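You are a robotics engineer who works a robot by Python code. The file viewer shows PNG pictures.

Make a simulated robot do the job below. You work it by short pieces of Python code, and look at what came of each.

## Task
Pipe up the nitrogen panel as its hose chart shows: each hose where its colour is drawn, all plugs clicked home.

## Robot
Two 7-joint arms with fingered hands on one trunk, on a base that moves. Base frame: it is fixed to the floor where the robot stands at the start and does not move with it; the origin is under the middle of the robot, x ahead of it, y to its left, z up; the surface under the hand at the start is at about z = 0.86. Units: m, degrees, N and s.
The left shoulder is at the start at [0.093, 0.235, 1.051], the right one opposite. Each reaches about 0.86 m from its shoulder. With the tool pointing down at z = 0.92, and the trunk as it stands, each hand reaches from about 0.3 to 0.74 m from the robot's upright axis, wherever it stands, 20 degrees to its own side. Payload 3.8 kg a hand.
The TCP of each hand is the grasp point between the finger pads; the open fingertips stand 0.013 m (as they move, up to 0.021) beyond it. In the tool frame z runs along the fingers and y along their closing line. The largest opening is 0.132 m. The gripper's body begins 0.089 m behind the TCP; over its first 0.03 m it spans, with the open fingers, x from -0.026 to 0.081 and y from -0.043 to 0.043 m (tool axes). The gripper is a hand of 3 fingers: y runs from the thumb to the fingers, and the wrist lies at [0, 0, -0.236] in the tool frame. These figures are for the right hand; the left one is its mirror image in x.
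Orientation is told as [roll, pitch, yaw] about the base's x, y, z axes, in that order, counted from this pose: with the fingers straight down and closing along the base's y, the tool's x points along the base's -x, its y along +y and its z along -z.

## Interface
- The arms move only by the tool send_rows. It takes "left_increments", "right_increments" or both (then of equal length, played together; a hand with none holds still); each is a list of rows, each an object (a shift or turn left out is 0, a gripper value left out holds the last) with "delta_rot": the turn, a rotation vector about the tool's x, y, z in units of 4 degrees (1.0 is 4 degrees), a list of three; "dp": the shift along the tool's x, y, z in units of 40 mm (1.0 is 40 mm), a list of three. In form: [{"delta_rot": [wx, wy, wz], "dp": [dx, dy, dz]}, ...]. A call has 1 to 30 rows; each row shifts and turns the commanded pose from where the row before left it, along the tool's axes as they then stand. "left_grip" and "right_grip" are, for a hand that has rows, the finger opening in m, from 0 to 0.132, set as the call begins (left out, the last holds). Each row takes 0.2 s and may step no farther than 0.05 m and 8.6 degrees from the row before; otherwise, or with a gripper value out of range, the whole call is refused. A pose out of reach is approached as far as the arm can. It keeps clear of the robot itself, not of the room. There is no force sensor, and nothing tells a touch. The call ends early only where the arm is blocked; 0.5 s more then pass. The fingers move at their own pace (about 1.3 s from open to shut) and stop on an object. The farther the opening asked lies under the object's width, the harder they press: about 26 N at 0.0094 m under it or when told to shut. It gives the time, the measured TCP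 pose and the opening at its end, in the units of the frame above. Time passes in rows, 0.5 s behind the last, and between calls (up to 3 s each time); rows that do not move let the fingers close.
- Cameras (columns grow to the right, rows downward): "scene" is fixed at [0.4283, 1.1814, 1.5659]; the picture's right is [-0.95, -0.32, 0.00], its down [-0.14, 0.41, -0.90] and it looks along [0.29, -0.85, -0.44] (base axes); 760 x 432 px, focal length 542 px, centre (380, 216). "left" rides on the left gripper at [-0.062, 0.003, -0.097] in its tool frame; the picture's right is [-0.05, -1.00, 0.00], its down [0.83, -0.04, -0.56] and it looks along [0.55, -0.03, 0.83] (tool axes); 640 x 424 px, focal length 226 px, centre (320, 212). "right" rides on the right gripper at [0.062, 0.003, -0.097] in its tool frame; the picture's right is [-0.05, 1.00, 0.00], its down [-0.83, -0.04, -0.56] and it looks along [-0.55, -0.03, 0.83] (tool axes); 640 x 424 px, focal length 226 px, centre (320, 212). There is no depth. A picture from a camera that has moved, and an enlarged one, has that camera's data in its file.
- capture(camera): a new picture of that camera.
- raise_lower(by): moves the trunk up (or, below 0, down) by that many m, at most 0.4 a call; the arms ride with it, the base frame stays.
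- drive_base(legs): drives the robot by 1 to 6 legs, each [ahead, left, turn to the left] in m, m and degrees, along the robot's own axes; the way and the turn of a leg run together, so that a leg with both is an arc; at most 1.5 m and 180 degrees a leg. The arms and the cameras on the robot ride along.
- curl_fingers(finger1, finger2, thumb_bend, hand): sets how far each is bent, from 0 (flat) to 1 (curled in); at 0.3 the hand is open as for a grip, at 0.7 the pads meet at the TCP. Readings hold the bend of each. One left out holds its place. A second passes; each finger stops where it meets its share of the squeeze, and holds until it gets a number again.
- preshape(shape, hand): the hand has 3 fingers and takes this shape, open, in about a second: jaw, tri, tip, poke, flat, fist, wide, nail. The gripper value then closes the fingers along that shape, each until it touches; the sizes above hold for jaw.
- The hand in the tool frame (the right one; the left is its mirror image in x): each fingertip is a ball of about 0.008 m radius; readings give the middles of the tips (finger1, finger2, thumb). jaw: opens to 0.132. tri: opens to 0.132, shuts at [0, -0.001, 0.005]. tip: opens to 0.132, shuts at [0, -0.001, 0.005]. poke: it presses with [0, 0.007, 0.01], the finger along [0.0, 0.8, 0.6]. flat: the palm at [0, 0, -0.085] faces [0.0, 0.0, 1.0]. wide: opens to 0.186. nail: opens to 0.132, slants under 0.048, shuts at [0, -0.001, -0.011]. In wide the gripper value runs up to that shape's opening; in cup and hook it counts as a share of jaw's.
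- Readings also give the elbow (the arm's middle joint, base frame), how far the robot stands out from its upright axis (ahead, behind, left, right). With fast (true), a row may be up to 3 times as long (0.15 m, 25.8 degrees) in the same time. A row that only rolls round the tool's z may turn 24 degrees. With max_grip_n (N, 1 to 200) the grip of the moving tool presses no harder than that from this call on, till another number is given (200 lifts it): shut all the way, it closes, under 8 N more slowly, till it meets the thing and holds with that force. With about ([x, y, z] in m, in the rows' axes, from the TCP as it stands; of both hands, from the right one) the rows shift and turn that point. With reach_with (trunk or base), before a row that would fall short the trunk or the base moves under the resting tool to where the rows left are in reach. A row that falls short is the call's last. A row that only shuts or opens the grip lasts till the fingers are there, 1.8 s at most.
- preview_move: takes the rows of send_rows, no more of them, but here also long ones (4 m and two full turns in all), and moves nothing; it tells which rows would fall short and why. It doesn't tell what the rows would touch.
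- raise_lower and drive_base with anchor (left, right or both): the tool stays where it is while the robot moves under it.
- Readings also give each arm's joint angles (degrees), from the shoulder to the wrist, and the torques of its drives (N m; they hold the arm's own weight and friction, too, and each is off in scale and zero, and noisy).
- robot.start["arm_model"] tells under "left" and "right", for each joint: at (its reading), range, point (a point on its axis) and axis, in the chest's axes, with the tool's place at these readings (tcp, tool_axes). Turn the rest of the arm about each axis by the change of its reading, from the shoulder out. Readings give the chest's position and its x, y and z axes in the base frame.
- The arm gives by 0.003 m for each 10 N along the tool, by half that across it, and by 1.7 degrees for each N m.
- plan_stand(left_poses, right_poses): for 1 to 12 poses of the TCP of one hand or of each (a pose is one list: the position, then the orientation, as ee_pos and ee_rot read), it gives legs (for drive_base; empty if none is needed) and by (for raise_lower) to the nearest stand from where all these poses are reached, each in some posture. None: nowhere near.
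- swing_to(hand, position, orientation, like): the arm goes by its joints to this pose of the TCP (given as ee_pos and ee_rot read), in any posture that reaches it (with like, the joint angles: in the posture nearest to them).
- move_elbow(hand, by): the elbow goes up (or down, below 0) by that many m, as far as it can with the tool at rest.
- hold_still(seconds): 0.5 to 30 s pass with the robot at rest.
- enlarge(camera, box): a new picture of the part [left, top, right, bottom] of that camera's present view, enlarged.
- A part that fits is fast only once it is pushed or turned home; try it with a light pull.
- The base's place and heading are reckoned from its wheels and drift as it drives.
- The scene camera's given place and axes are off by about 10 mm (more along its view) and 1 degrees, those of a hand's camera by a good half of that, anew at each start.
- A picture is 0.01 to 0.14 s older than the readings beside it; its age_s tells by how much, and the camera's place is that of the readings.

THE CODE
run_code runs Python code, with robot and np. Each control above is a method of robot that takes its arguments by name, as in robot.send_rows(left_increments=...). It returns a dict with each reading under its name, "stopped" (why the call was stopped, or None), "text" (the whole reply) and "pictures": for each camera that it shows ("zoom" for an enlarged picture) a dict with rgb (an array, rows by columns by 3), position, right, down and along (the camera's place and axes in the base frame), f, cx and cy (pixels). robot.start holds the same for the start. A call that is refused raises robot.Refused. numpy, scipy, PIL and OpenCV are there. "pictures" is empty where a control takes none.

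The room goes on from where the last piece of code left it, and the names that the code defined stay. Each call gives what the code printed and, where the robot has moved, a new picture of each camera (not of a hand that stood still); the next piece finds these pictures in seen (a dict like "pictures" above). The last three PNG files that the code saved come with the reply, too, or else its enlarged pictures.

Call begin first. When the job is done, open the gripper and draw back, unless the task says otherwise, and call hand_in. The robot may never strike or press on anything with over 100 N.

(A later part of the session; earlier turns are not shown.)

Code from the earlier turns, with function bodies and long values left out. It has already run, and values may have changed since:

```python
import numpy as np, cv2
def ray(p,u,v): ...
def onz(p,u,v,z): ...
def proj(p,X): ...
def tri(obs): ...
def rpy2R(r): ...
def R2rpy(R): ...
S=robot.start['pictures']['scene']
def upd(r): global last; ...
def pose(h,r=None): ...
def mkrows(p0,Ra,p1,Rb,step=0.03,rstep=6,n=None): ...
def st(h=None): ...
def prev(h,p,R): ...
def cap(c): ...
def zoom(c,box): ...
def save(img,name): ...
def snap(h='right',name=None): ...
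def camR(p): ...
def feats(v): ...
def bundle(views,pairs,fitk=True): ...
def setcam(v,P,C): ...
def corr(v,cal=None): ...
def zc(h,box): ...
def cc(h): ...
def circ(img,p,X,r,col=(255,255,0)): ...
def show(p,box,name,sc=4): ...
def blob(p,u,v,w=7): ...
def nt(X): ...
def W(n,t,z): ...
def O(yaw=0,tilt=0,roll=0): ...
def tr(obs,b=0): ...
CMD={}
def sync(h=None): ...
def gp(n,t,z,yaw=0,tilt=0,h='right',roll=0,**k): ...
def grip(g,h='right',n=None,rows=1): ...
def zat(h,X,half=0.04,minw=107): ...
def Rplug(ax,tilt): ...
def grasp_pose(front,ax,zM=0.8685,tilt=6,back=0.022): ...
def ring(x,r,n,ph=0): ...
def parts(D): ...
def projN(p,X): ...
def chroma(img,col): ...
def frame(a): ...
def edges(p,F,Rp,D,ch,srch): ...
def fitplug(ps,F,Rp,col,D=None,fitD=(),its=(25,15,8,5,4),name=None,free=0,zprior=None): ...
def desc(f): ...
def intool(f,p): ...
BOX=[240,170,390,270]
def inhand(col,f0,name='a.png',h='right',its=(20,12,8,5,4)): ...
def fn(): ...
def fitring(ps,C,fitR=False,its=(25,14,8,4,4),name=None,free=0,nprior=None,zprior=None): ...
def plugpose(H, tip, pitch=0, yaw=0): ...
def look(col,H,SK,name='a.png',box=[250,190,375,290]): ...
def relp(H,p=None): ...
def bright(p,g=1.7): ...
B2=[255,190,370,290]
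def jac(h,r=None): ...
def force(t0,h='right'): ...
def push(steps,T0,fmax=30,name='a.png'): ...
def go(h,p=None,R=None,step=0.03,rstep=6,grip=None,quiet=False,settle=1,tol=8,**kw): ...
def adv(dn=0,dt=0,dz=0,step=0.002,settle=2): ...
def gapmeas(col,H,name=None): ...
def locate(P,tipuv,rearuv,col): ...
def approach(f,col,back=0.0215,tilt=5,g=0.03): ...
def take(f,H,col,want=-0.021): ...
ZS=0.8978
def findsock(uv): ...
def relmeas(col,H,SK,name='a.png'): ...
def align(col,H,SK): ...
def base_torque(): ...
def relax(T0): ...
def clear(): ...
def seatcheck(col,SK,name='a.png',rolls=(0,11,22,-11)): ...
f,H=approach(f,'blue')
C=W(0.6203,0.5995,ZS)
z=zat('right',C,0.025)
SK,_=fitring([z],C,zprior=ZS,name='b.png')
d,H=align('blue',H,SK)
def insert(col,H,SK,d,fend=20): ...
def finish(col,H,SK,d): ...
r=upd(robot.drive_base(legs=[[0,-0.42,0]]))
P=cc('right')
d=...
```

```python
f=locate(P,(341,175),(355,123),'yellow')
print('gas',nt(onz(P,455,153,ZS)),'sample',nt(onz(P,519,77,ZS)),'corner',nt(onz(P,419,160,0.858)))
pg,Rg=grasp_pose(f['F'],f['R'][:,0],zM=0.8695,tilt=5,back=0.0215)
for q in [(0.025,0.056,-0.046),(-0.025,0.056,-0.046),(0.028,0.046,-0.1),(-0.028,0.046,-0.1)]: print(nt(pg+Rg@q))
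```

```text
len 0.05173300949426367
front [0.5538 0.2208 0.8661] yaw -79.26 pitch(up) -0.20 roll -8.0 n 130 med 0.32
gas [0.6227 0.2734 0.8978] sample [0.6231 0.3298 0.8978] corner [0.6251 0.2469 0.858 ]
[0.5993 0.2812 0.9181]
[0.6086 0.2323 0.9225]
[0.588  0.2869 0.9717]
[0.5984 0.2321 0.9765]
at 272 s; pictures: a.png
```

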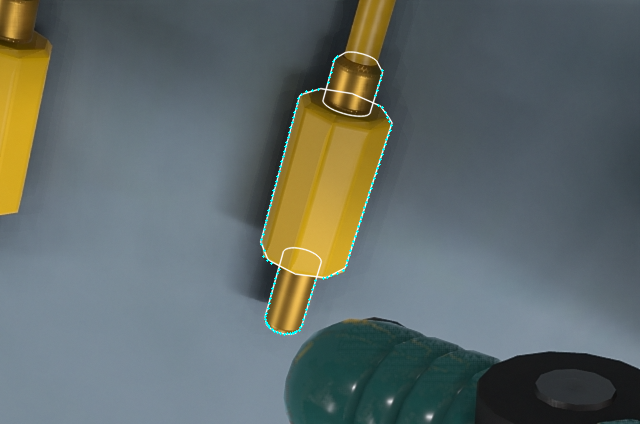

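```python
f,H=approach(f,'yellow')
```

```text
err mm [-0.9  0.2 -1. ] deg [ 0.2 -0.1 -0. ] gap 0.0293
  err mm [-1.  -0.  -0.1] deg [ 0.1 -0.1 -0. ] gap 0.0293
front [0.5533 0.221  0.8662] yaw -79.24 pitch(up) 0.20 roll -11.0 n 114 med 0.54
  err mm [-0.7  1.   0.7] deg [ 0.2 -0.2 -0. ] gap 0.0295
front [0.5535 0.2215 0.8662] yaw -78.93 pitch(up) 0.47 roll -11.9 n 141 med 0.73
in tool: front [-21.7   0.1  11.3] tip [-37.7   0.2  12.5] yaw 0.39 nose-down 4.3
at 277 s; pictures: scene, right, a.png
```

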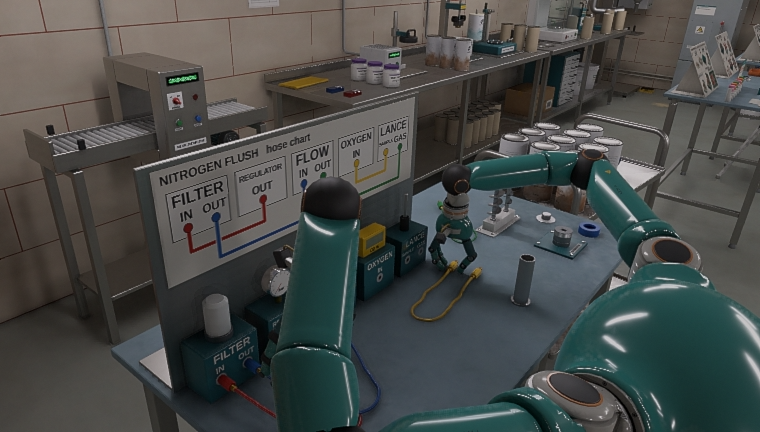

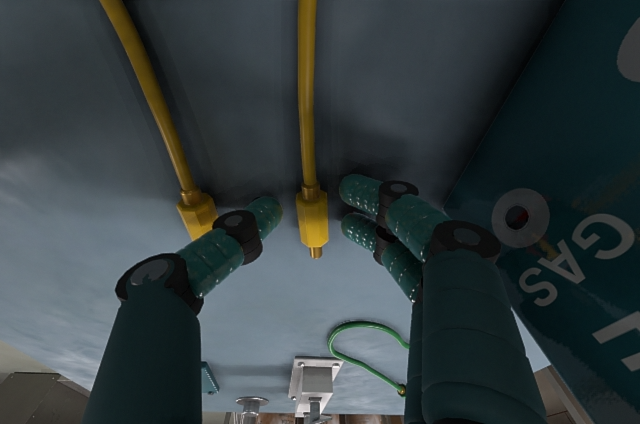

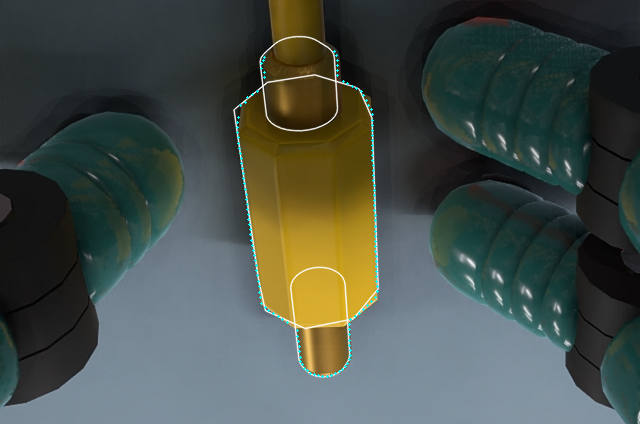

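```python
z=zc('right',BOX);f=fitplug([z],f['F'],frame(f['R'][:,0]),'yellow',its=(10,6,4,4));print(desc(f));H=intool(f,z)
H=take(f,H,'yellow',want=-0.021)
gp(0.535,0.26,0.99,-75,8,step=0.015)
gp(0.53,0.36,1.0,-40,8,step=0.015)
gp(0.545,0.43,0.96,-5,6,step=0.015)
gp(0.550,0.434,0.912,5,5,step=0.01,settle=3)
C=W(0.6215,0.4375,ZS);z=zat('right',C,0.025);SK,_=fitring([z],C,zprior=ZS,name='b.png')
```

```text
front [0.5537 0.2225 0.8672] yaw -79.40 pitch(up) -0.55 roll 1.2 n 145 med 0.30
in tool: front [-20.9   0.4  10.3] tip [-36.8   0.4  11.8] yaw -0.09 nose-down 5.32
  err mm [-0.6  0.9  1.9] deg [ 0.4 -0.2 -0.1] gap 0.0301
gap 0.009 [[0.0124, 0.0127, 0.0052], [-0.0124, 0.0144, 0.0047], [0.0004, -0.0128, 0.0042]] [0.67, 0.66, 0.68]
  err mm [-0.4  1.9  0.7] deg [ 0.4 -0.  -0.2] gap 0.0095
  err mm [-1.  -0.   0.6] deg [ 0.2 -0.1 -0.2] gap 0.0095
front [0.5536 0.2193 0.907 ] yaw -83.60 pitch(up) 0.43 roll -3.5 n 120 med 0.37 gap 0.0095
in tool: front [-23.1   0.1  10.8] tip [-39.   -1.1  12. ] yaw -4.27 nose-down 4.31
  err mm [-0.8  0.3  1.1] deg [ 0.  -0.1 -0.3] gap 0.0095
right nt [0.5342 0.2603 0.9911] rot [  0.1  -8.  -75.3] q [135.6, 73.7, -86.1, 95.1, 105.2, -100.6, 35.5]
  err mm [-2.3  0.7  1.7] deg [ 0.  -0.1 -0.3] gap 0.0095
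right nt [0.5277 0.3607 1.0017] rot [  0.1  -8.1 -40.3] q [136.9, 63.4, -81.5, 96.6, 105.5, -98.3, 13.7]
  err mm [-0.3  0.4 -0.4] deg [ 0.1 -0.3  0. ] gap 0.0095
right nt [0.5447 0.4304 0.9596] rot [ 0.1 -6.3 -5. ] q [131.6, 54.2, -79.0, 92.2, 102.2, -92.5, -17.4]
  err mm [-1.5  1.1  0.7] deg [ 0.2 -0.1 -0.1] gap 0.0095
right nt [0.5485 0.4351 0.9127] rot [ 0.2 -5.1  4.9] q [127.4, 53.4, -80.7, 92.8, 99.9, -88.0, -27.1]
ring [0.6226 0.4369 0.8974] rad [11.21  4.53] n [144] med 0.3
at 288 s; pictures: scene, right, a.png, b.png
```

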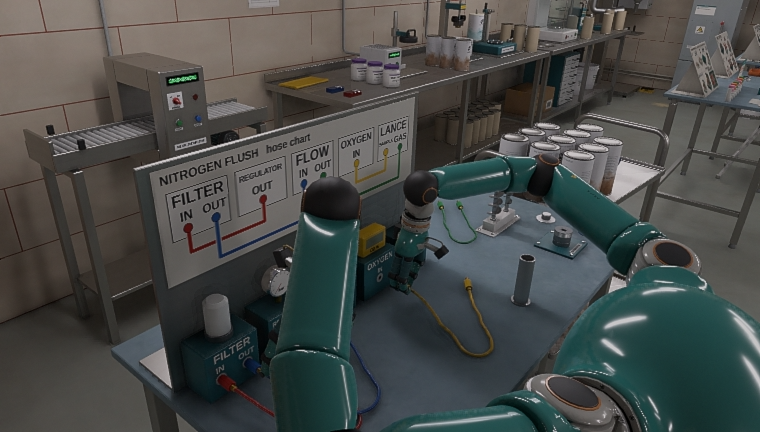

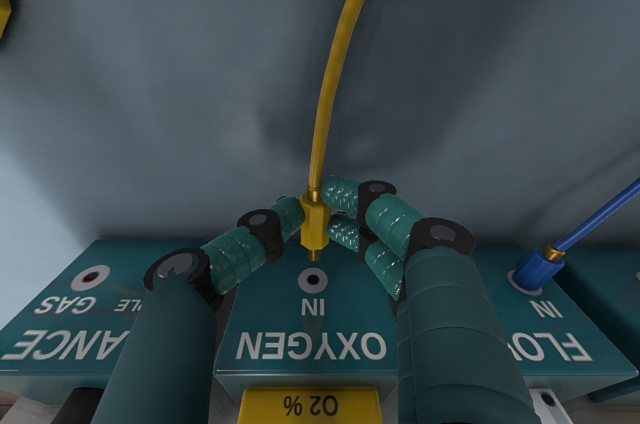

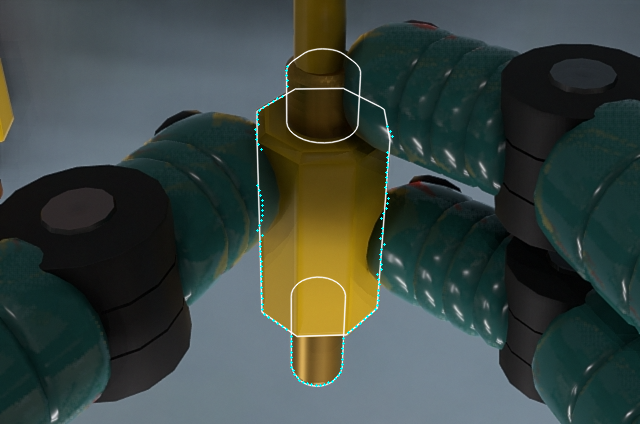

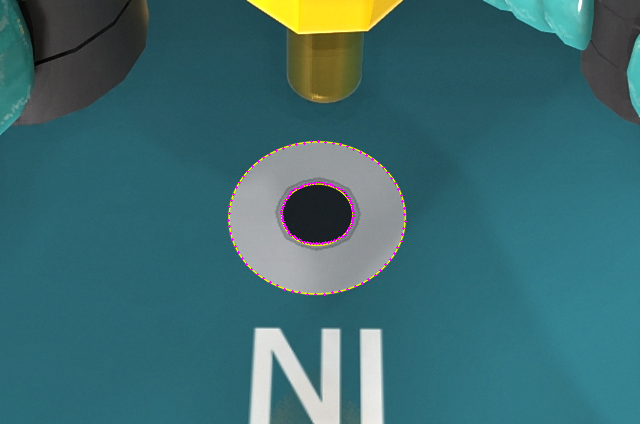

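```python
d,H=align('yellow',H,SK)
```

```text
front [0.5709 0.4368 0.9055] yaw 0.52 pitch(up) -0.30 roll -2.0 n 105 med 0.48 gap 0.0095
in tool: front [-21.8   0.2   9. ] tip [-37.7  -1.   10.5] yaw -4.39 nose-down 5.32
[ 0.     -5.3404  5.2256]
  err mm [0.3 0.9 0.4] deg [ 0.1  0.2 -0.4] gap 0.0095
in tool: front [-21.5   0.2   8.7] tip [-37.3  -1.   10.4] yaw -4.38 nose-down 6.05
ring [0.6227 0.4367 0.8969] rad [11.21  4.53] n [133] med 0.25 
REL tip-socket [-12.27   0.47   0.64] yaw -0.4 pitch -1.0 n 103 0.43
  err mm [ 0.9  0.9 -0.5] deg [ 0.1  0.2 -0.4] gap 0.0095
in tool: front [-21.3   0.2   8.6] tip [-37.1  -1.   10.4] yaw -4.34 nose-down 6.55
ring [0.6232 0.4373 0.8973] rad [11.21  4.53] n [113] med 0.22 
REL tip-socket [-5.84  0.01 -0.61] yaw -0.3 pitch -1.4 n 102 0.55
at 291 s; pictures: scene, right, a.png
```

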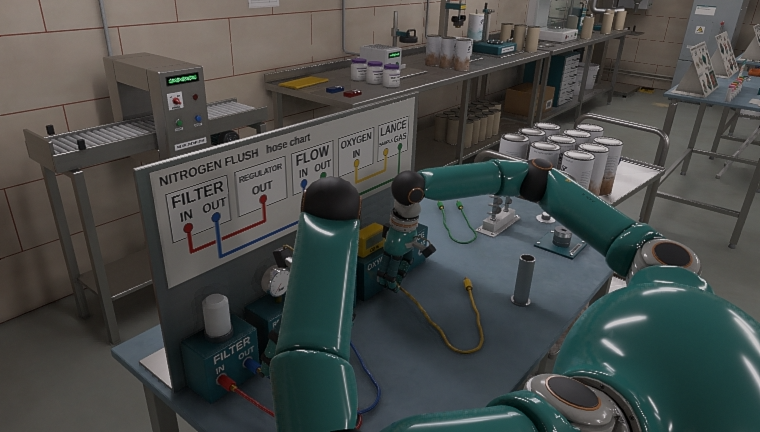

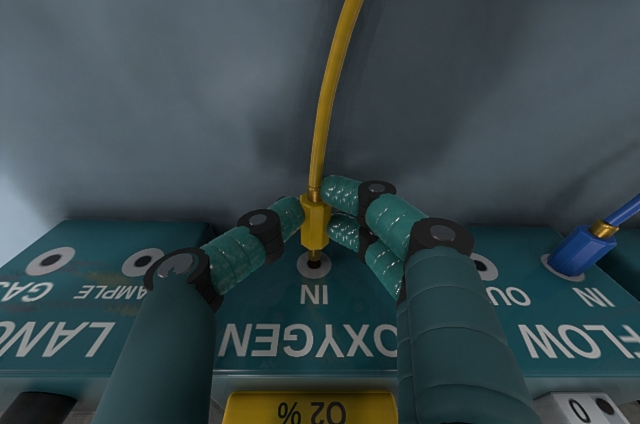

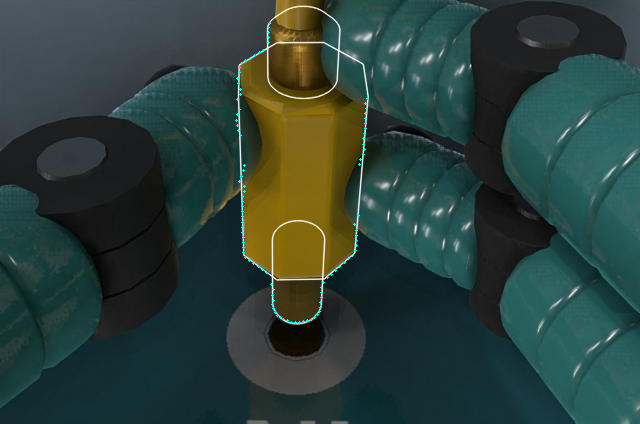

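```python
adv(0,0,1.0);d[2]=0
T0=finish('yellow',H,SK,d)
```

```text
err mm [-1.1  0.5  0.4] deg [ 0.1  0.2 -0.4] gap 0.0095
  err mm [ 0.5 -0.1  1.7] deg [ 0.2  0.2 -0.3] gap 0.0094
   depth 2.0 lat -0.1 1.6 F [ 0.2 -0.9  0.1]
   depth 2.6 lat -0.6 1.9 F [ 2.3 -0.7 -0.4]
   depth 2.5 lat 0.6 1.9 F [ 4.3 -0.4  0.4]
   depth 7.0 lat -0.5 1.7 F [ 3.  -0.6 -0.4]
   depth 8.3 lat -0.1 2.2 F [ 5.2 -0.5 -0.1]
   depth 8.6 lat -0.3 1.2 F [ 8.8  0.8 -1.5]
   depth 10.1 lat 0.2 0.5 F [14.1  1.1 -2. ]
   depth 12.3 lat 0.2 0.8 F [15.8  0.2 -4.2]
   depth 14.9 lat 0.4 1.0 F [12.6  0.1 -1. ]
   depth 14.7 lat -0.4 1.7 F [18.8  1.6 -2.6]
   depth 15.2 lat 0.8 1.2 F [23.5  2.5 -3.6]
  err mm [-1.1 -0.   1.7] deg [ 0.  -0.2 -0.2] gap 0.0095
  err mm [ 0.2 -0.2  1.6] deg [ 0.1 -0.2 -0.2] gap 0.0095
F [-1.4 -1.4 -3.6]
gap 0.0258 [[0.0123, 0.0197, 0.0058], [-0.0123, 0.0215, 0.0053], [-0.0007, -0.0209, 0.0041]] [0.63, 0.62, 0.62]
  err mm [ 0.1 -0.9 -0.6] deg [ 0.1 -0.2 -0.2] gap 0.0254
ring [0.6236 0.4359 0.897 ] rad [11.21  4.53] n [32] med 0.17 
SEAT gap mm 0.71 lat 0.13 front [0.621  0.4359 0.8987] yaw 0.90 pitch(up) -1.36 roll -5.6 n 114 med 0.40
at 305 s; pictures: scene, right, b.png, a.png
```

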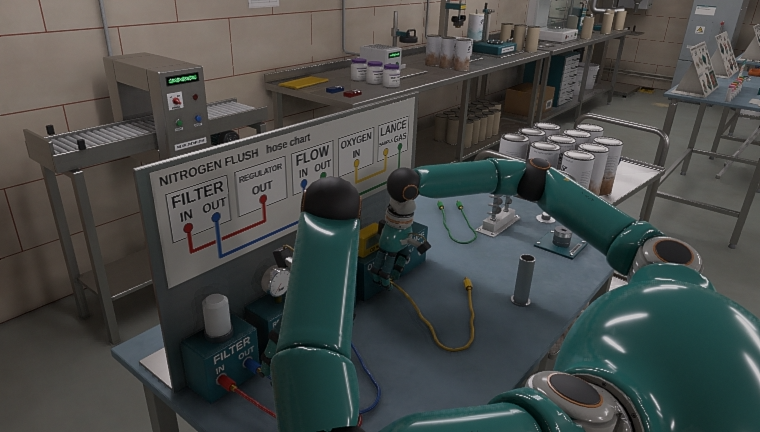

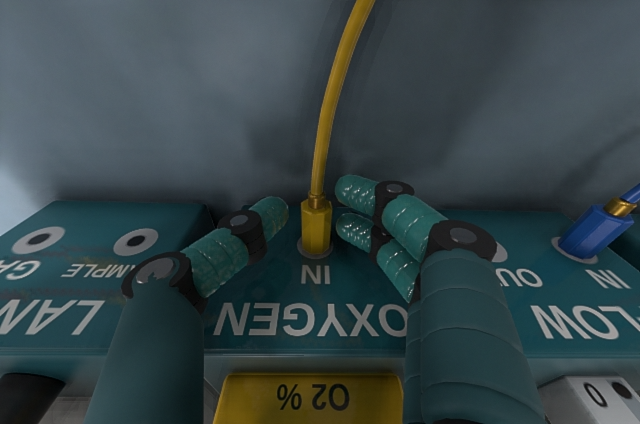

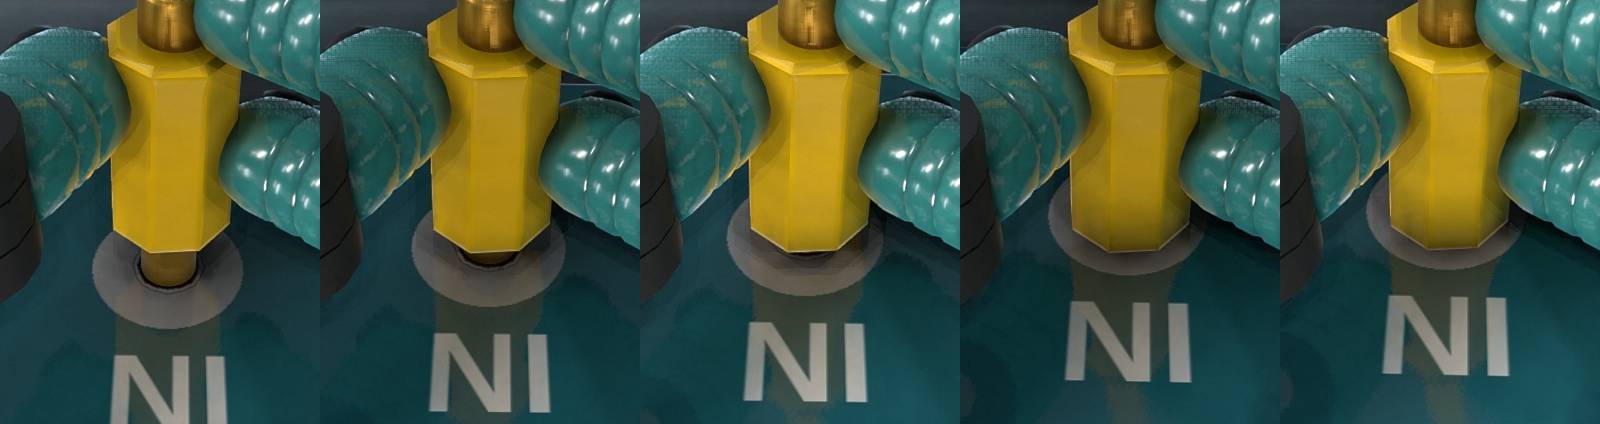

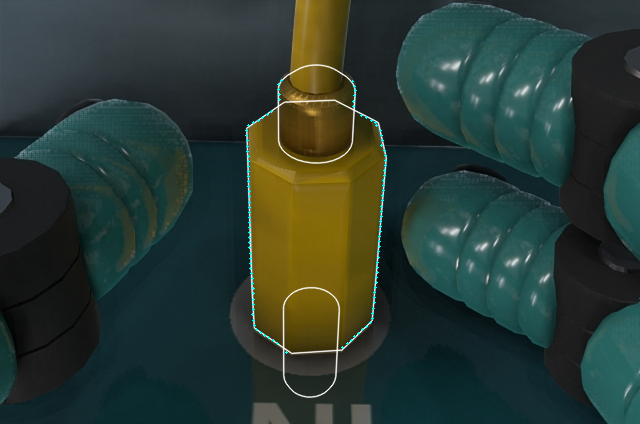

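```python
def repress(col,SK,back=0.0255,fend=21):
    n_,t_=fn();p=cc('right');R=CMD['right'][1]
    e=CMD['right'][0]-p['tcp']
    tgt=SK-R@np.array([-back,-0.001,0.0085])
    go('right',tgt+0.5*e,None,step=0.003,settle=2)
    grip(0.0,rows=3);T0=base_torque();ims=[bright(zc('right',B2),1.4)[:,160:480]]
    for i in range(9):
        go('right',CMD['right'][0]+0.002*n_,None,step=0.002,settle=1,tol=18,quiet=True);Fv=force(T0);print('  F',Fv,nt(pose('right')[0]))
        ims.append(bright(zc('right',B2),1.4)[:,160:480])
        if Fv[0]>fend: break
    k=np.unique(np.linspace(0,len(ims)-1,4).round().astype(int));save(np.hstack([ims[i] for i in k]),'b.png')
    relax(T0);grip(0.024,rows=2);adv(-1,0,4);seatcheck(col,SK)
repress('yellow',SK)
```

```text
err mm [-2.   0.3  0.2] deg [ 0.1 -0.2 -0.2] gap 0.0254
gap 0.0115 [[0.0119, 0.0114, 0.0056], [-0.0119, 0.0133, 0.0053], [0.0, -0.0127, 0.0032]] [0.69, 0.67, 0.66]
  F [ 4.8  1.6 -0.7] [0.595  0.4365 0.9034]
  F [ 8.7  1.6 -0.9] [0.5952 0.4365 0.9033]
  F [12.2  2.5 -1.4] [0.5973 0.4358 0.9033]
  F [15.6  2.6 -1.2] [0.5975 0.4359 0.9034]
  F [19.3  2.9 -0.6] [0.5978 0.4359 0.9034]
  F [24.8  4.1 -1.4] [0.5966 0.4361 0.9032]
  err mm [-1.8 -0.4 -0. ] deg [-0.2  0.  -0.1] gap 0.0116
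  err mm [-0.5 -0.3 -0. ] deg [-0.1 -0.1 -0.1] gap 0.0116
F [ 0.3  0.4 -0.1]
gap 0.0246 [[0.012, 0.0197, 0.0043], [-0.0118, 0.0206, 0.0043], [-0.0002, -0.0208, 0.0046]] [0.63, 0.63, 0.62]
  err mm [-0.3 -0.3  1.6] deg [ 0.  -0.2 -0.1] gap 0.0245
ring [0.6232 0.4366 0.8972] rad [11.21  4.53] n [33] med 0.17 
SEAT gap mm 0.21 lat 0.12 front [0.6209 0.4366 0.8993] yaw 0.77 pitch(up) -2.85 roll -5.3 n 113 med 0.30
at 315 s; pictures: scene, b.png, a.png
```

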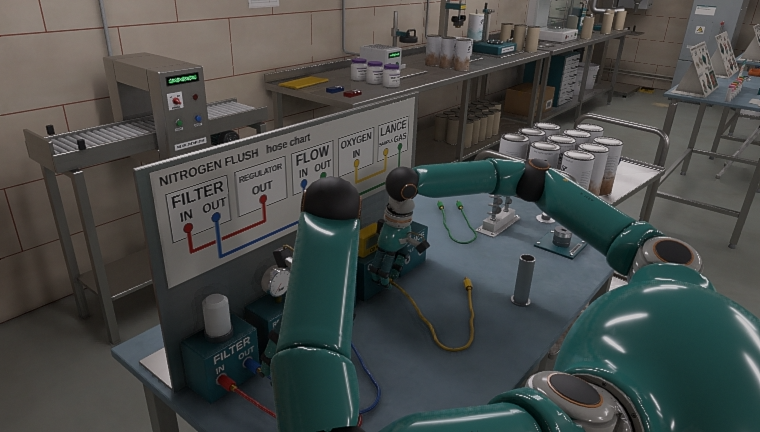

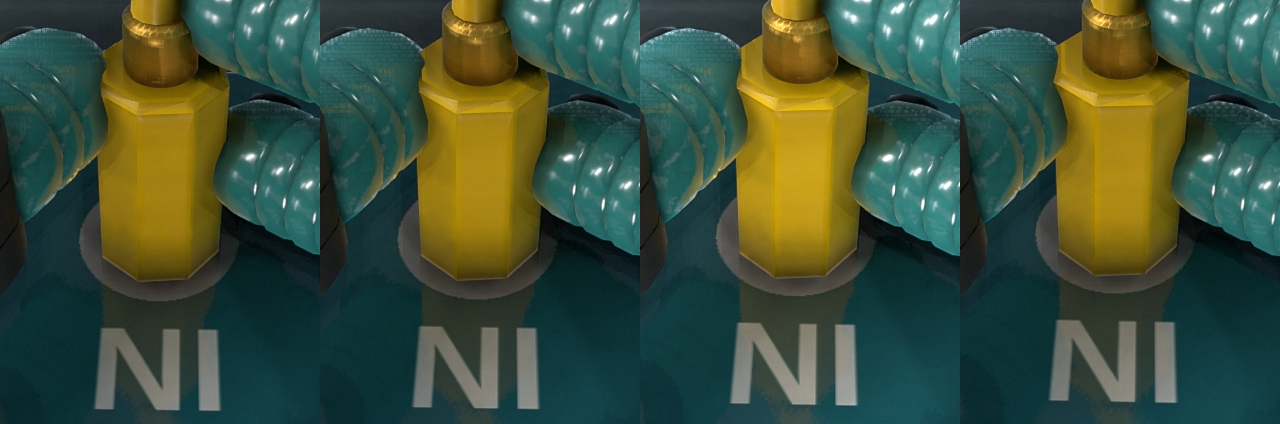

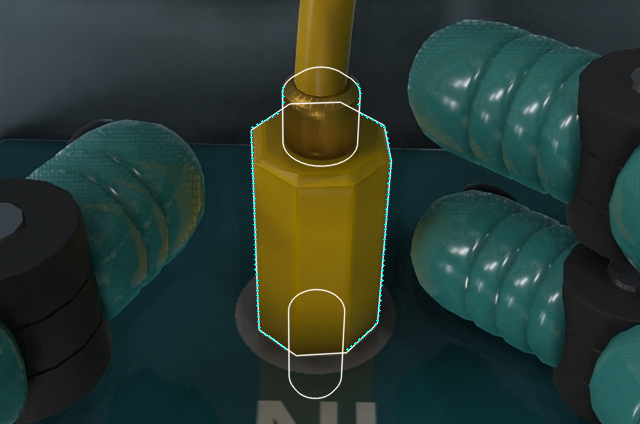

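```python
clear();sync()
a=onz(S,466,277,0.866);b=onz(S,470,292,0.866);print(nt(a),nt(b));v=nt(a-b);yw=np.degrees(np.arctan2(v[1],v[0]));print(yw)
m=nt((a+b)/2)+[-0.012,-0.008,0]
gp(0.52,0.34,1.0,-30,5)
gp(m[0],m[1],0.98,yw,5,grip=0.03,settle=3)
P=cc('right')
```

```text
err mm [-2.  -2.2 -0.5] deg [ 0.  -0.2 -0.1] gap 0.0245
  err mm [-1.  -1.4  1.7] deg [ 0.  -0.2 -0.1] gap 0.0245
[0.5188 0.2765 0.866 ] [0.4779 0.3254 0.866 ]
-50.10798622656956
  err mm [ 0.5  1.6 -1.9] deg [ 0.  -0.1  0. ] gap 0.0245
right nt [0.5205 0.3416 0.9981] rot [  0.1  -5.1 -30. ] q [135.3, 67.7, -80.8, 98.4, 107.7, -97.3, 1.2]
  err mm [-1.3  0.7 -1. ] deg [ 0.1 -0.  -0.2] gap 0.0301
right nt [0.4851 0.2937 0.979 ] rot [  0.1  -4.9 -50.3] q [133.8, 77.3, -81.8, 108.5, 108.2, -96.5, 21.3]
at 322 s; pictures: scene, right
```

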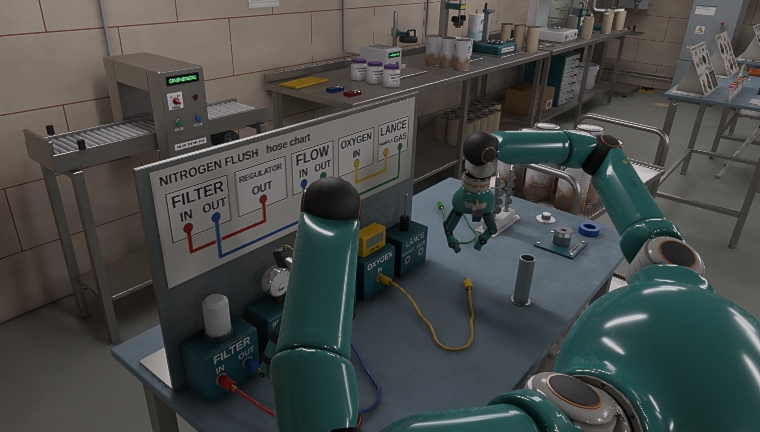

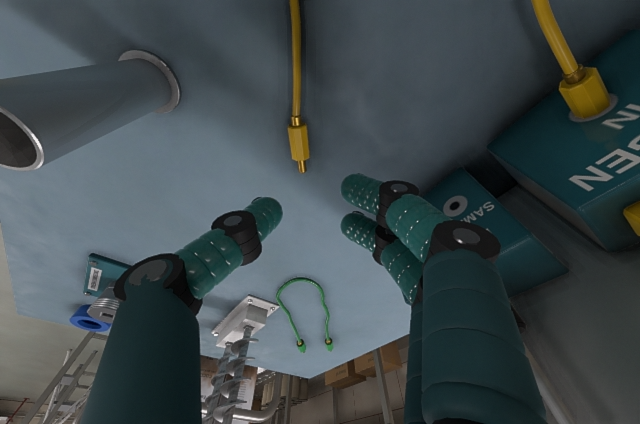

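```python
f=locate(P,(302,171),(296,117),'yellow')
f['R']=frame(f['R'][:,0])
f,H=approach(f,'yellow')
```

```text
len 0.05110107010117094
front [0.4867 0.2704 0.866 ] yaw -49.16 pitch(up) -0.16 roll -0.8 n 129 med 0.33
  err mm [-1.7 -0.6 -2.7] deg [ 0.1  0.1 -0.2] gap 0.0301
  err mm [-1.  -0.4 -2.6] deg [ 0.1  0.1 -0.2] gap 0.0301
front [0.4871 0.2701 0.8662] yaw -49.23 pitch(up) -0.28 roll -1.0 n 107 med 0.43
  err mm [-0.   1.7  0.5] deg [ 0.4 -0.2 -0.1] gap 0.0306
front [0.487  0.2705 0.8667] yaw -49.25 pitch(up) -0.67 roll -0.9 n 144 med 0.21
in tool: front [-21.   -1.1  10. ] tip [-37.   -1.1  11.5] yaw 0.11 nose-down 5.44
at 325 s; pictures: scene, right, a.png
```

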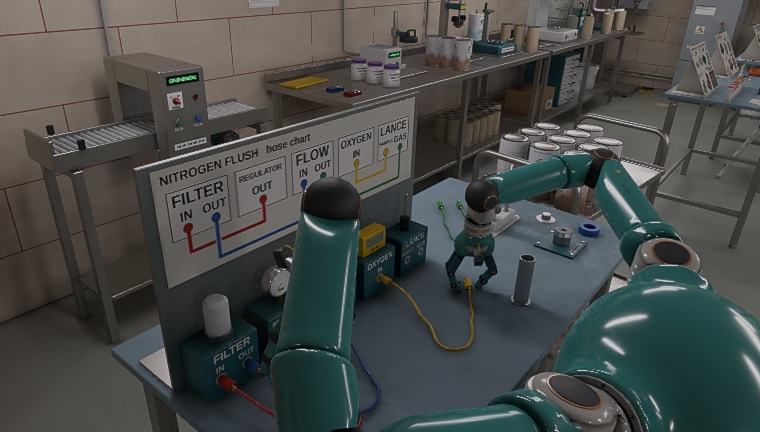

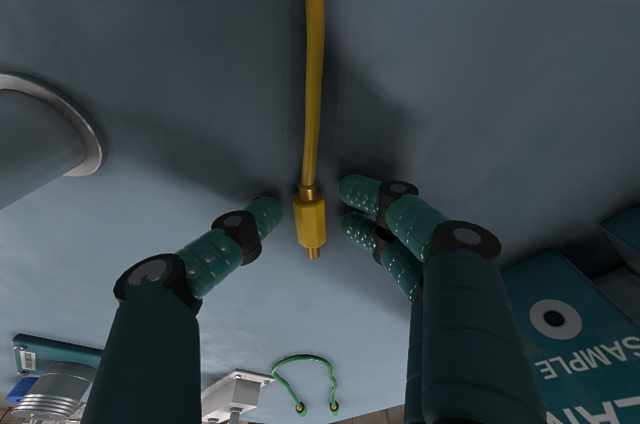

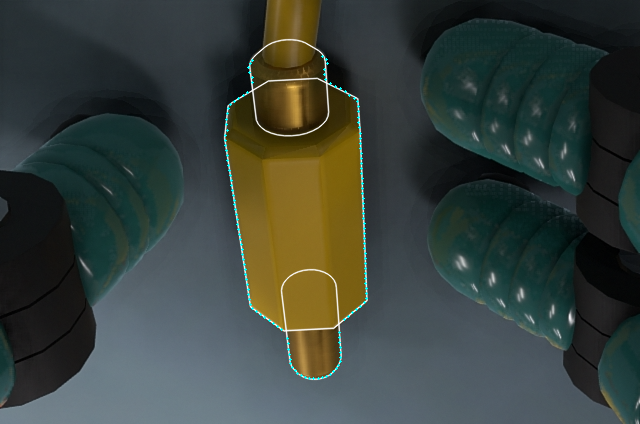

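```python
H=take(f,H,'yellow',want=-0.021)
gp(0.52,0.315,0.925,-20,5,step=0.012)
gp(0.552,0.326,0.912,5,5,step=0.01,settle=3)
C=W(0.6238,0.3290,ZS);z=zat('right',C,0.025);SK,_=fitring([z],C,zprior=ZS,name='b.png')
d,H=align('yellow',H,SK)
```

```text
err mm [-0.2  1.6  1.7] deg [ 0.6 -0.1 -0. ] gap 0.0307
gap 0.0119 [[0.0117, 0.0144, 0.0046], [-0.0118, 0.0148, 0.0045], [-0.0002, -0.0139, 0.004]] [0.66, 0.67, 0.67]
  err mm [-0.7  1.2  0.1] deg [ 0.1  0.1 -0.2] gap 0.011
  err mm [-1.   2.1 -2.2] deg [ 0.1  0.1 -0.2] gap 0.011
front [0.4868 0.2703 0.9048] yaw -58.05 pitch(up) 0.25 roll -3.8 n 106 med 0.27 gap 0.011
in tool: front [-22.6  -1.5  10.3] tip [-38.4  -3.9  11.5] yaw -8.69 nose-down 4.6
  err mm [ 0.3  1.3 -1.8] deg [0.1 0.2 0.1] gap 0.011
right nt [0.5203 0.3163 0.9232] rot [  0.   -4.8 -19.9] q [126.5, 72.4, -81.9, 105.3, 101.9, -89.3, -8.9]
  err mm [-0.7  0.7 -1.3] deg [-0.   0.2 -0.2] gap 0.011
right nt [0.5513 0.3267 0.9107] rot [ 0.  -4.8  4.8] q [124.0, 68.7, -81.3, 98.5, 100.5, -87.2, -37.4]
ring [0.6229 0.3299 0.8977] rad [11.21  4.53] n [144] med 0.32 
front [0.5731 0.3275 0.9049] yaw -3.83 pitch(up) -1.31 roll -1.4 n 106 med 0.58 gap 0.011
in tool: front [-21.2  -1.4   8.4] tip [-37.   -3.8  10. ] yaw -8.68 nose-down 6.04
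[ 0.     -6.1104  9.4856]
  err mm [ 1.  -0.1 -1.1] deg [ 0.  -0.3 -0.2] gap 0.011
in tool: front [-20.9  -1.3   8.1] tip [-36.6  -3.7  10. ] yaw -8.61 nose-down 6.78
ring [0.6233 0.3294 0.8977] rad [11.21  4.53] n [122] med 0.22 
REL tip-socket [-12.42   0.57  -1.08] yaw -0.1 pitch -0.4 n 99 0.41
  err mm [-0.6 -0.  -1.4] deg [ 0.  -0.3 -0.3] gap 0.011
in tool: front [-20.7  -1.3   8. ] tip [-36.4  -3.6  10. ] yaw -8.5 nose-down 7.21
ring [0.624  0.3287 0.8982] rad [11.21  4.53] n [108] med 0.24 
REL tip-socket [-6.4   0.64  0.35] yaw -0.1 pitch -0.8 n 96 0.7
at 336 s; pictures: scene, right, b.png, a.png
```

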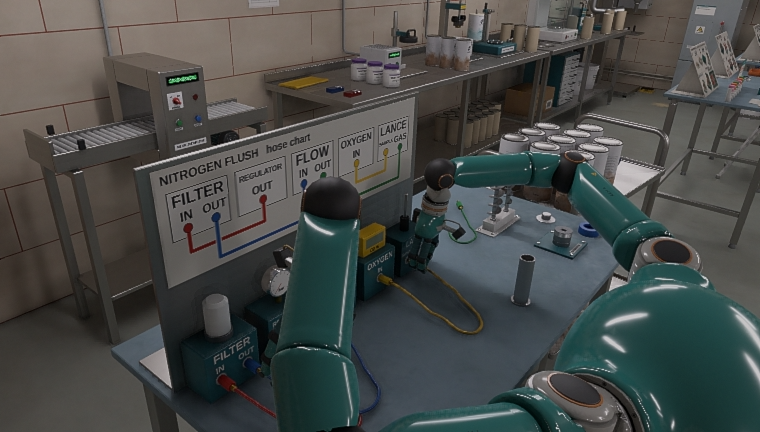

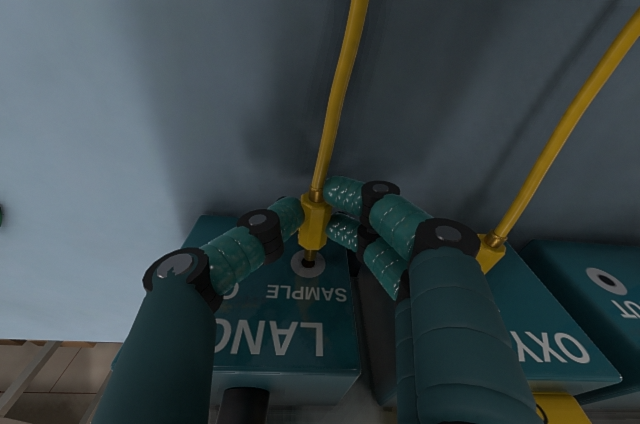

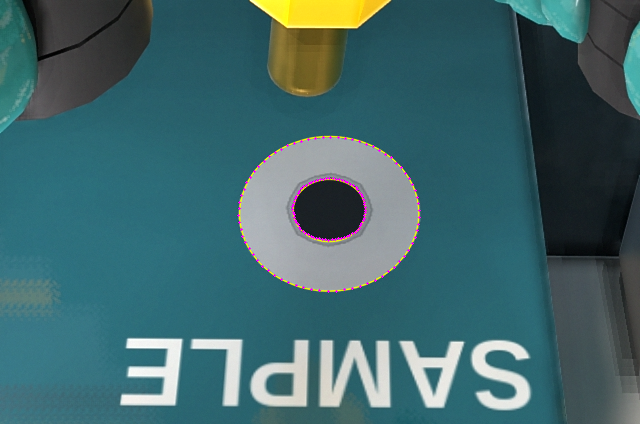

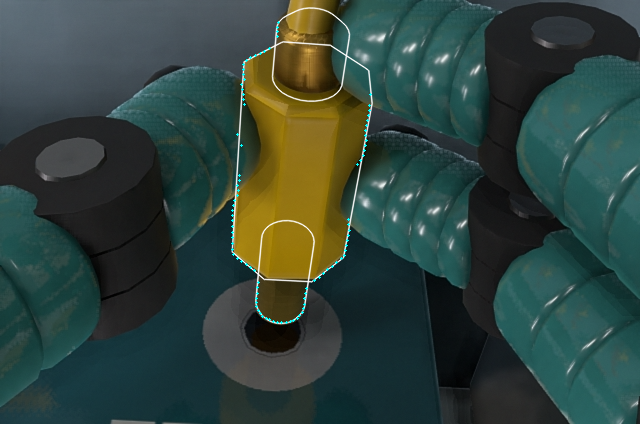

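```python
adv(0,0,0.4);d[2]=0
T0=finish('yellow',H,SK,d)
```

```text
err mm [-1.   0.8 -0.7] deg [ 0.1 -0.3 -0.3] gap 0.011
  err mm [-0.2  0.7 -1.6] deg [ 0.  -0.3 -0.3] gap 0.011
   depth 1.6 lat -0.6 1.3 F [-0.1 -0.6 -0.3]
   depth 3.5 lat -0.6 1.0 F [ 2.9 -0.4 -0.6]
   depth 4.3 lat -0.4 0.7 F [ 5.5  0.1 -0.2]
   depth 7.3 lat -0.1 0.7 F [ 4.9  0.  -0.9]
   depth 7.4 lat -0.5 1.3 F [ 9.3  0.9 -2.4]
   depth 9.2 lat -0.6 0.8 F [13.   1.2 -3.2]
   depth 10.3 lat 0.2 0.1 F [17.2  1.5 -4.5]
   depth 10.4 lat -0.8 0.7 F [20.2  1.6 -4.7]
NOT HOME
at 344 s; pictures: scene, right, b.png
```

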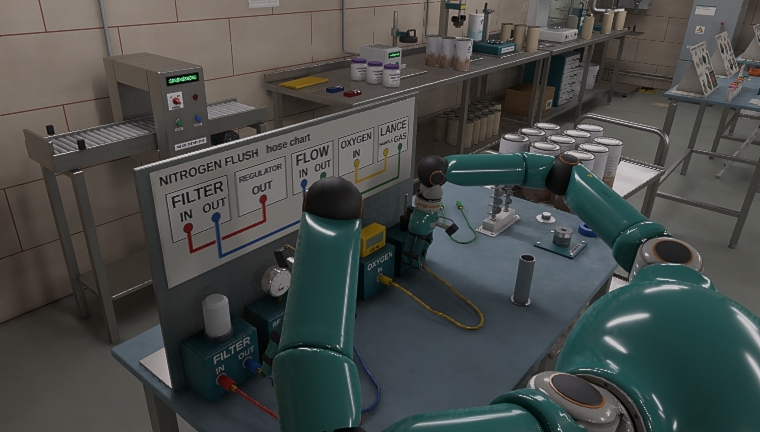

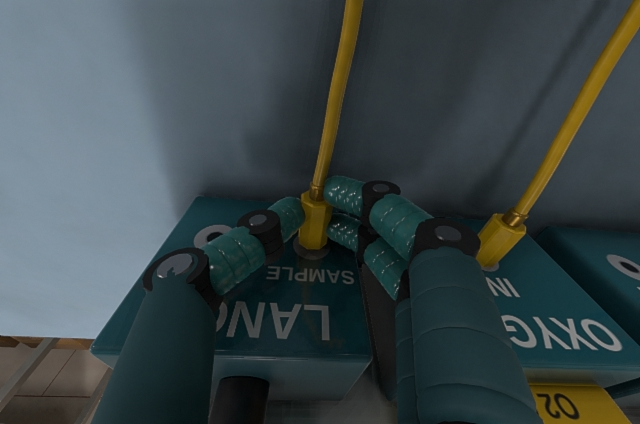

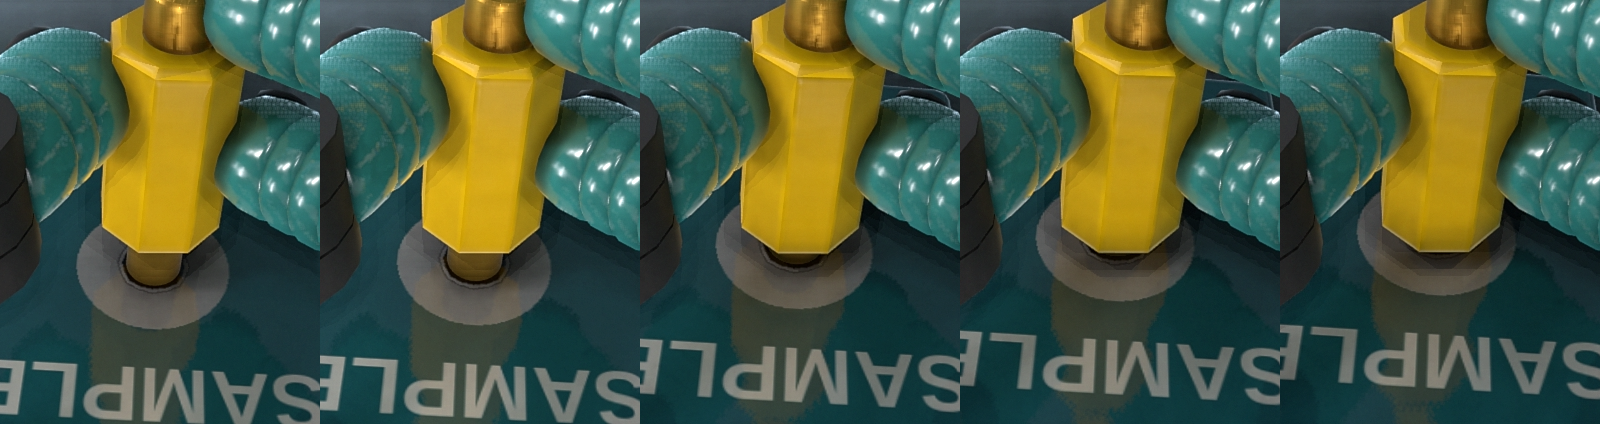

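```python
def more(H,SK,T0,steps,fend=24):
    n_,t_=fn();ims=[]
    for s in steps:
        go('right',CMD['right'][0]+(s[0]*n_+s[1]*t_+np.array([0,0,s[2]]))*1e-3,None,step=0.002,settle=1,tol=18,quiet=True)
        Fv=force(T0);p=zc('right',B2);a=p['R']@H[1][:,0];dd=p['tcp']+p['R']@H[0]+0.016*a-SK;dep=dd@n_*1e3
        print('   depth',round(dep,1),'lat',round(dd@t_*1e3,1),round(dd[2]*1e3,1),'F',Fv);ims.append(bright(p,1.4)[:,160:480])
        if Fv[0]>fend: break
    save(np.hstack(ims[-5:]),'b.png');return dep
more(H,SK,T0,[(0,-0.3,1.5),(1.5,0,0),(1.5,0,0),(1.5,0,0),(1.5,0,0),(1.5,0,0)],23)
```

```text
depth 14.5 lat -1.1 1.3 F [12.9  0.7 -1.9]
   depth 14.7 lat -1.2 1.6 F [13.   0.5 -0.2]
   depth 14.9 lat -1.2 1.4 F [17.3  0.4 -1.7]
   depth 14.9 lat -1.0 0.8 F [21.1  0.5 -2.2]
   depth 15.1 lat -0.2 0.9 F [23.7  1.5 -2.9]
at 346 s; pictures: scene, right, b.png
```

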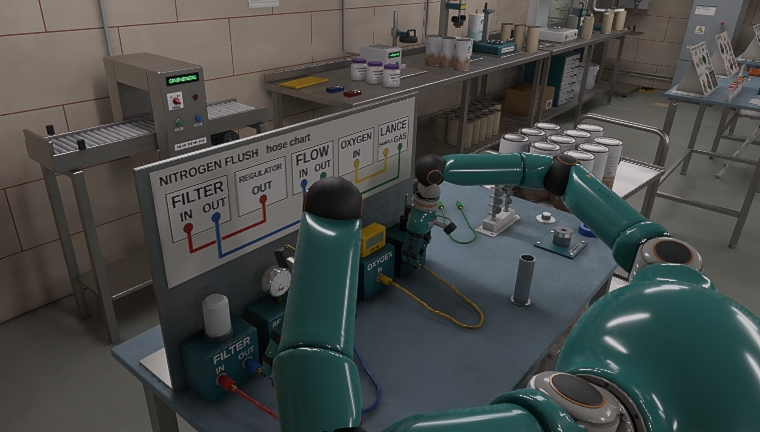

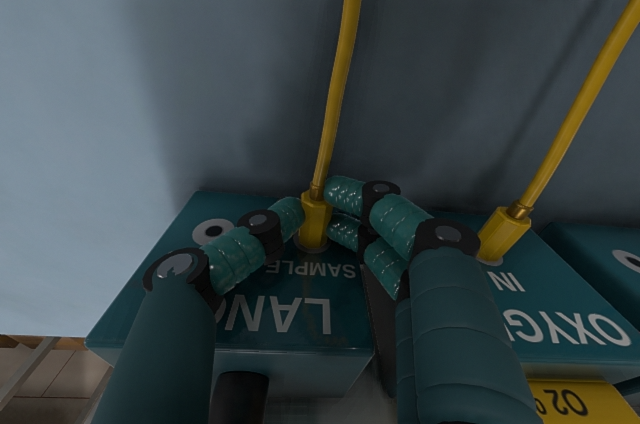

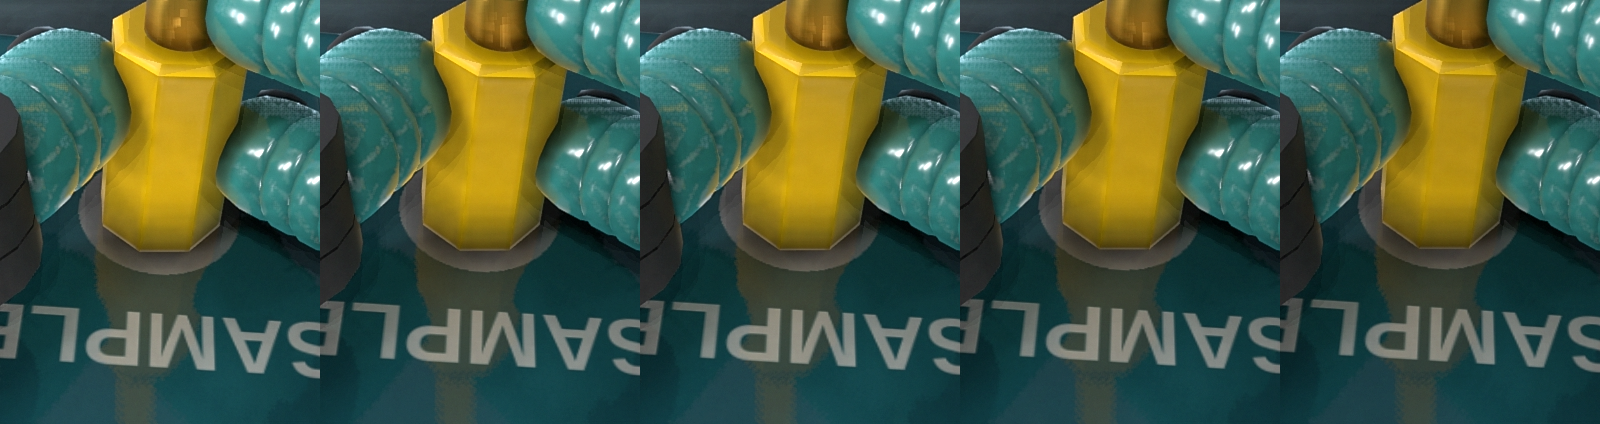

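```python
relax(T0);grip(0.024,rows=2);adv(-4,0,3);seatcheck('yellow',SK);
```

```text
err mm [-1.   1.  -0.8] deg [ 0.1  0.  -0.1] gap 0.0109
F [ 1.1 -0.3 -3.2]
gap 0.0235 [[0.012, 0.0196, 0.006], [-0.013, 0.0203, 0.0053], [-0.0002, -0.022, 0.0043]] [0.63, 0.62, 0.63]
  err mm [-1.   1.1 -0.6] deg [ 0.2 -0.1 -0.1] gap 0.0237
ring [0.6232 0.33   0.8976] rad [11.21  4.53] n [31] med 0.18 
SEAT gap mm 0.08 lat 0.12 front [0.6228 0.3301 0.898 ] yaw 1.21 pitch(up) 0.31 roll 34.5 n 114 med 0.40
at 350 s; pictures: scene, right, a.png
```

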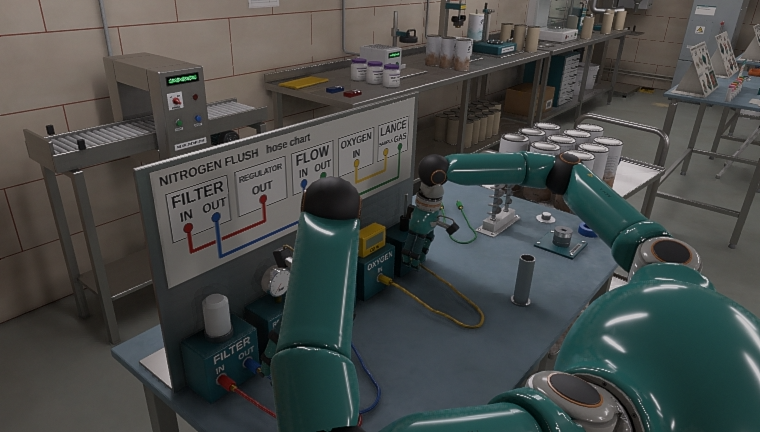

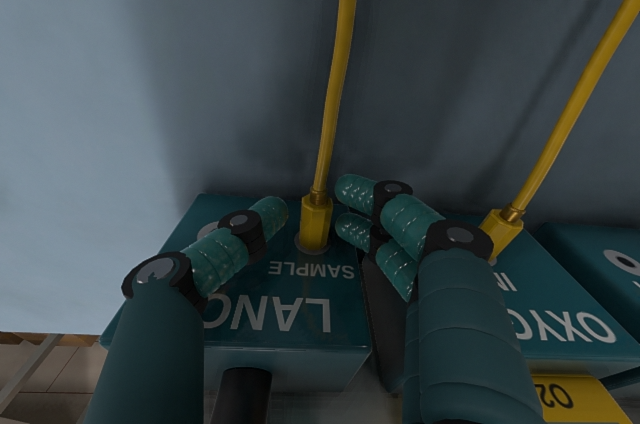

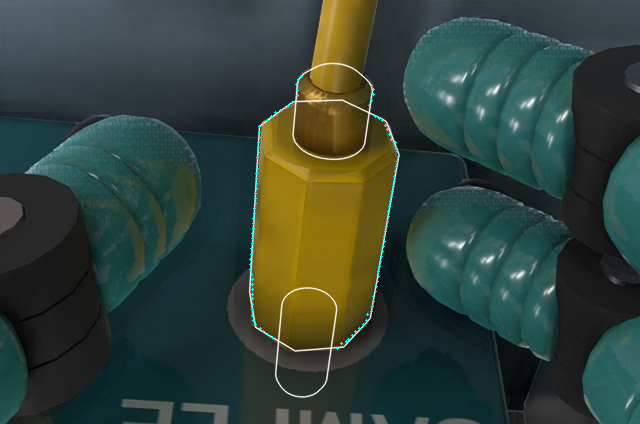

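```python
clear()
gp(0.55,0.22,1.04,-30,15,settle=2);Pa=cc('right');save(Pa['rgb'],'a.png')
gp(0.58,0.13,1.06,-60,20,settle=3);Pb=cc('right')
save(zoom('scene',[420,160,560,260])['rgb'],'b.png')
```

```text
err mm [ 0.3  0.3 -2.2] deg [0.1 0.  0. ] gap 0.0237
  err mm [-1.5 -0.5 -2.2] deg [ 0.1 -0.1 -0.1] gap 0.0237
  err mm [-0.6  1.2 -2.6] deg [-0.   0.1 -0.2] gap 0.0237
right nt [0.5494 0.2212 1.0374] rot [ -0.1 -14.9 -30.2] q [137.7, 80.9, -81.5, 97.7, 98.9, -100.3, -13.3]
  err mm [-0.5  0.3 -0.5] deg [0.3 0.1 0. ] gap 0.0237
right nt [0.5795 0.1303 1.0595] rot [  0.1 -19.7 -60. ] q [138.7, 79.6, -85.3, 83.1, 90.3, -106.7, -0.1]
at 356 s; pictures: scene, right, a.png, b.png
```

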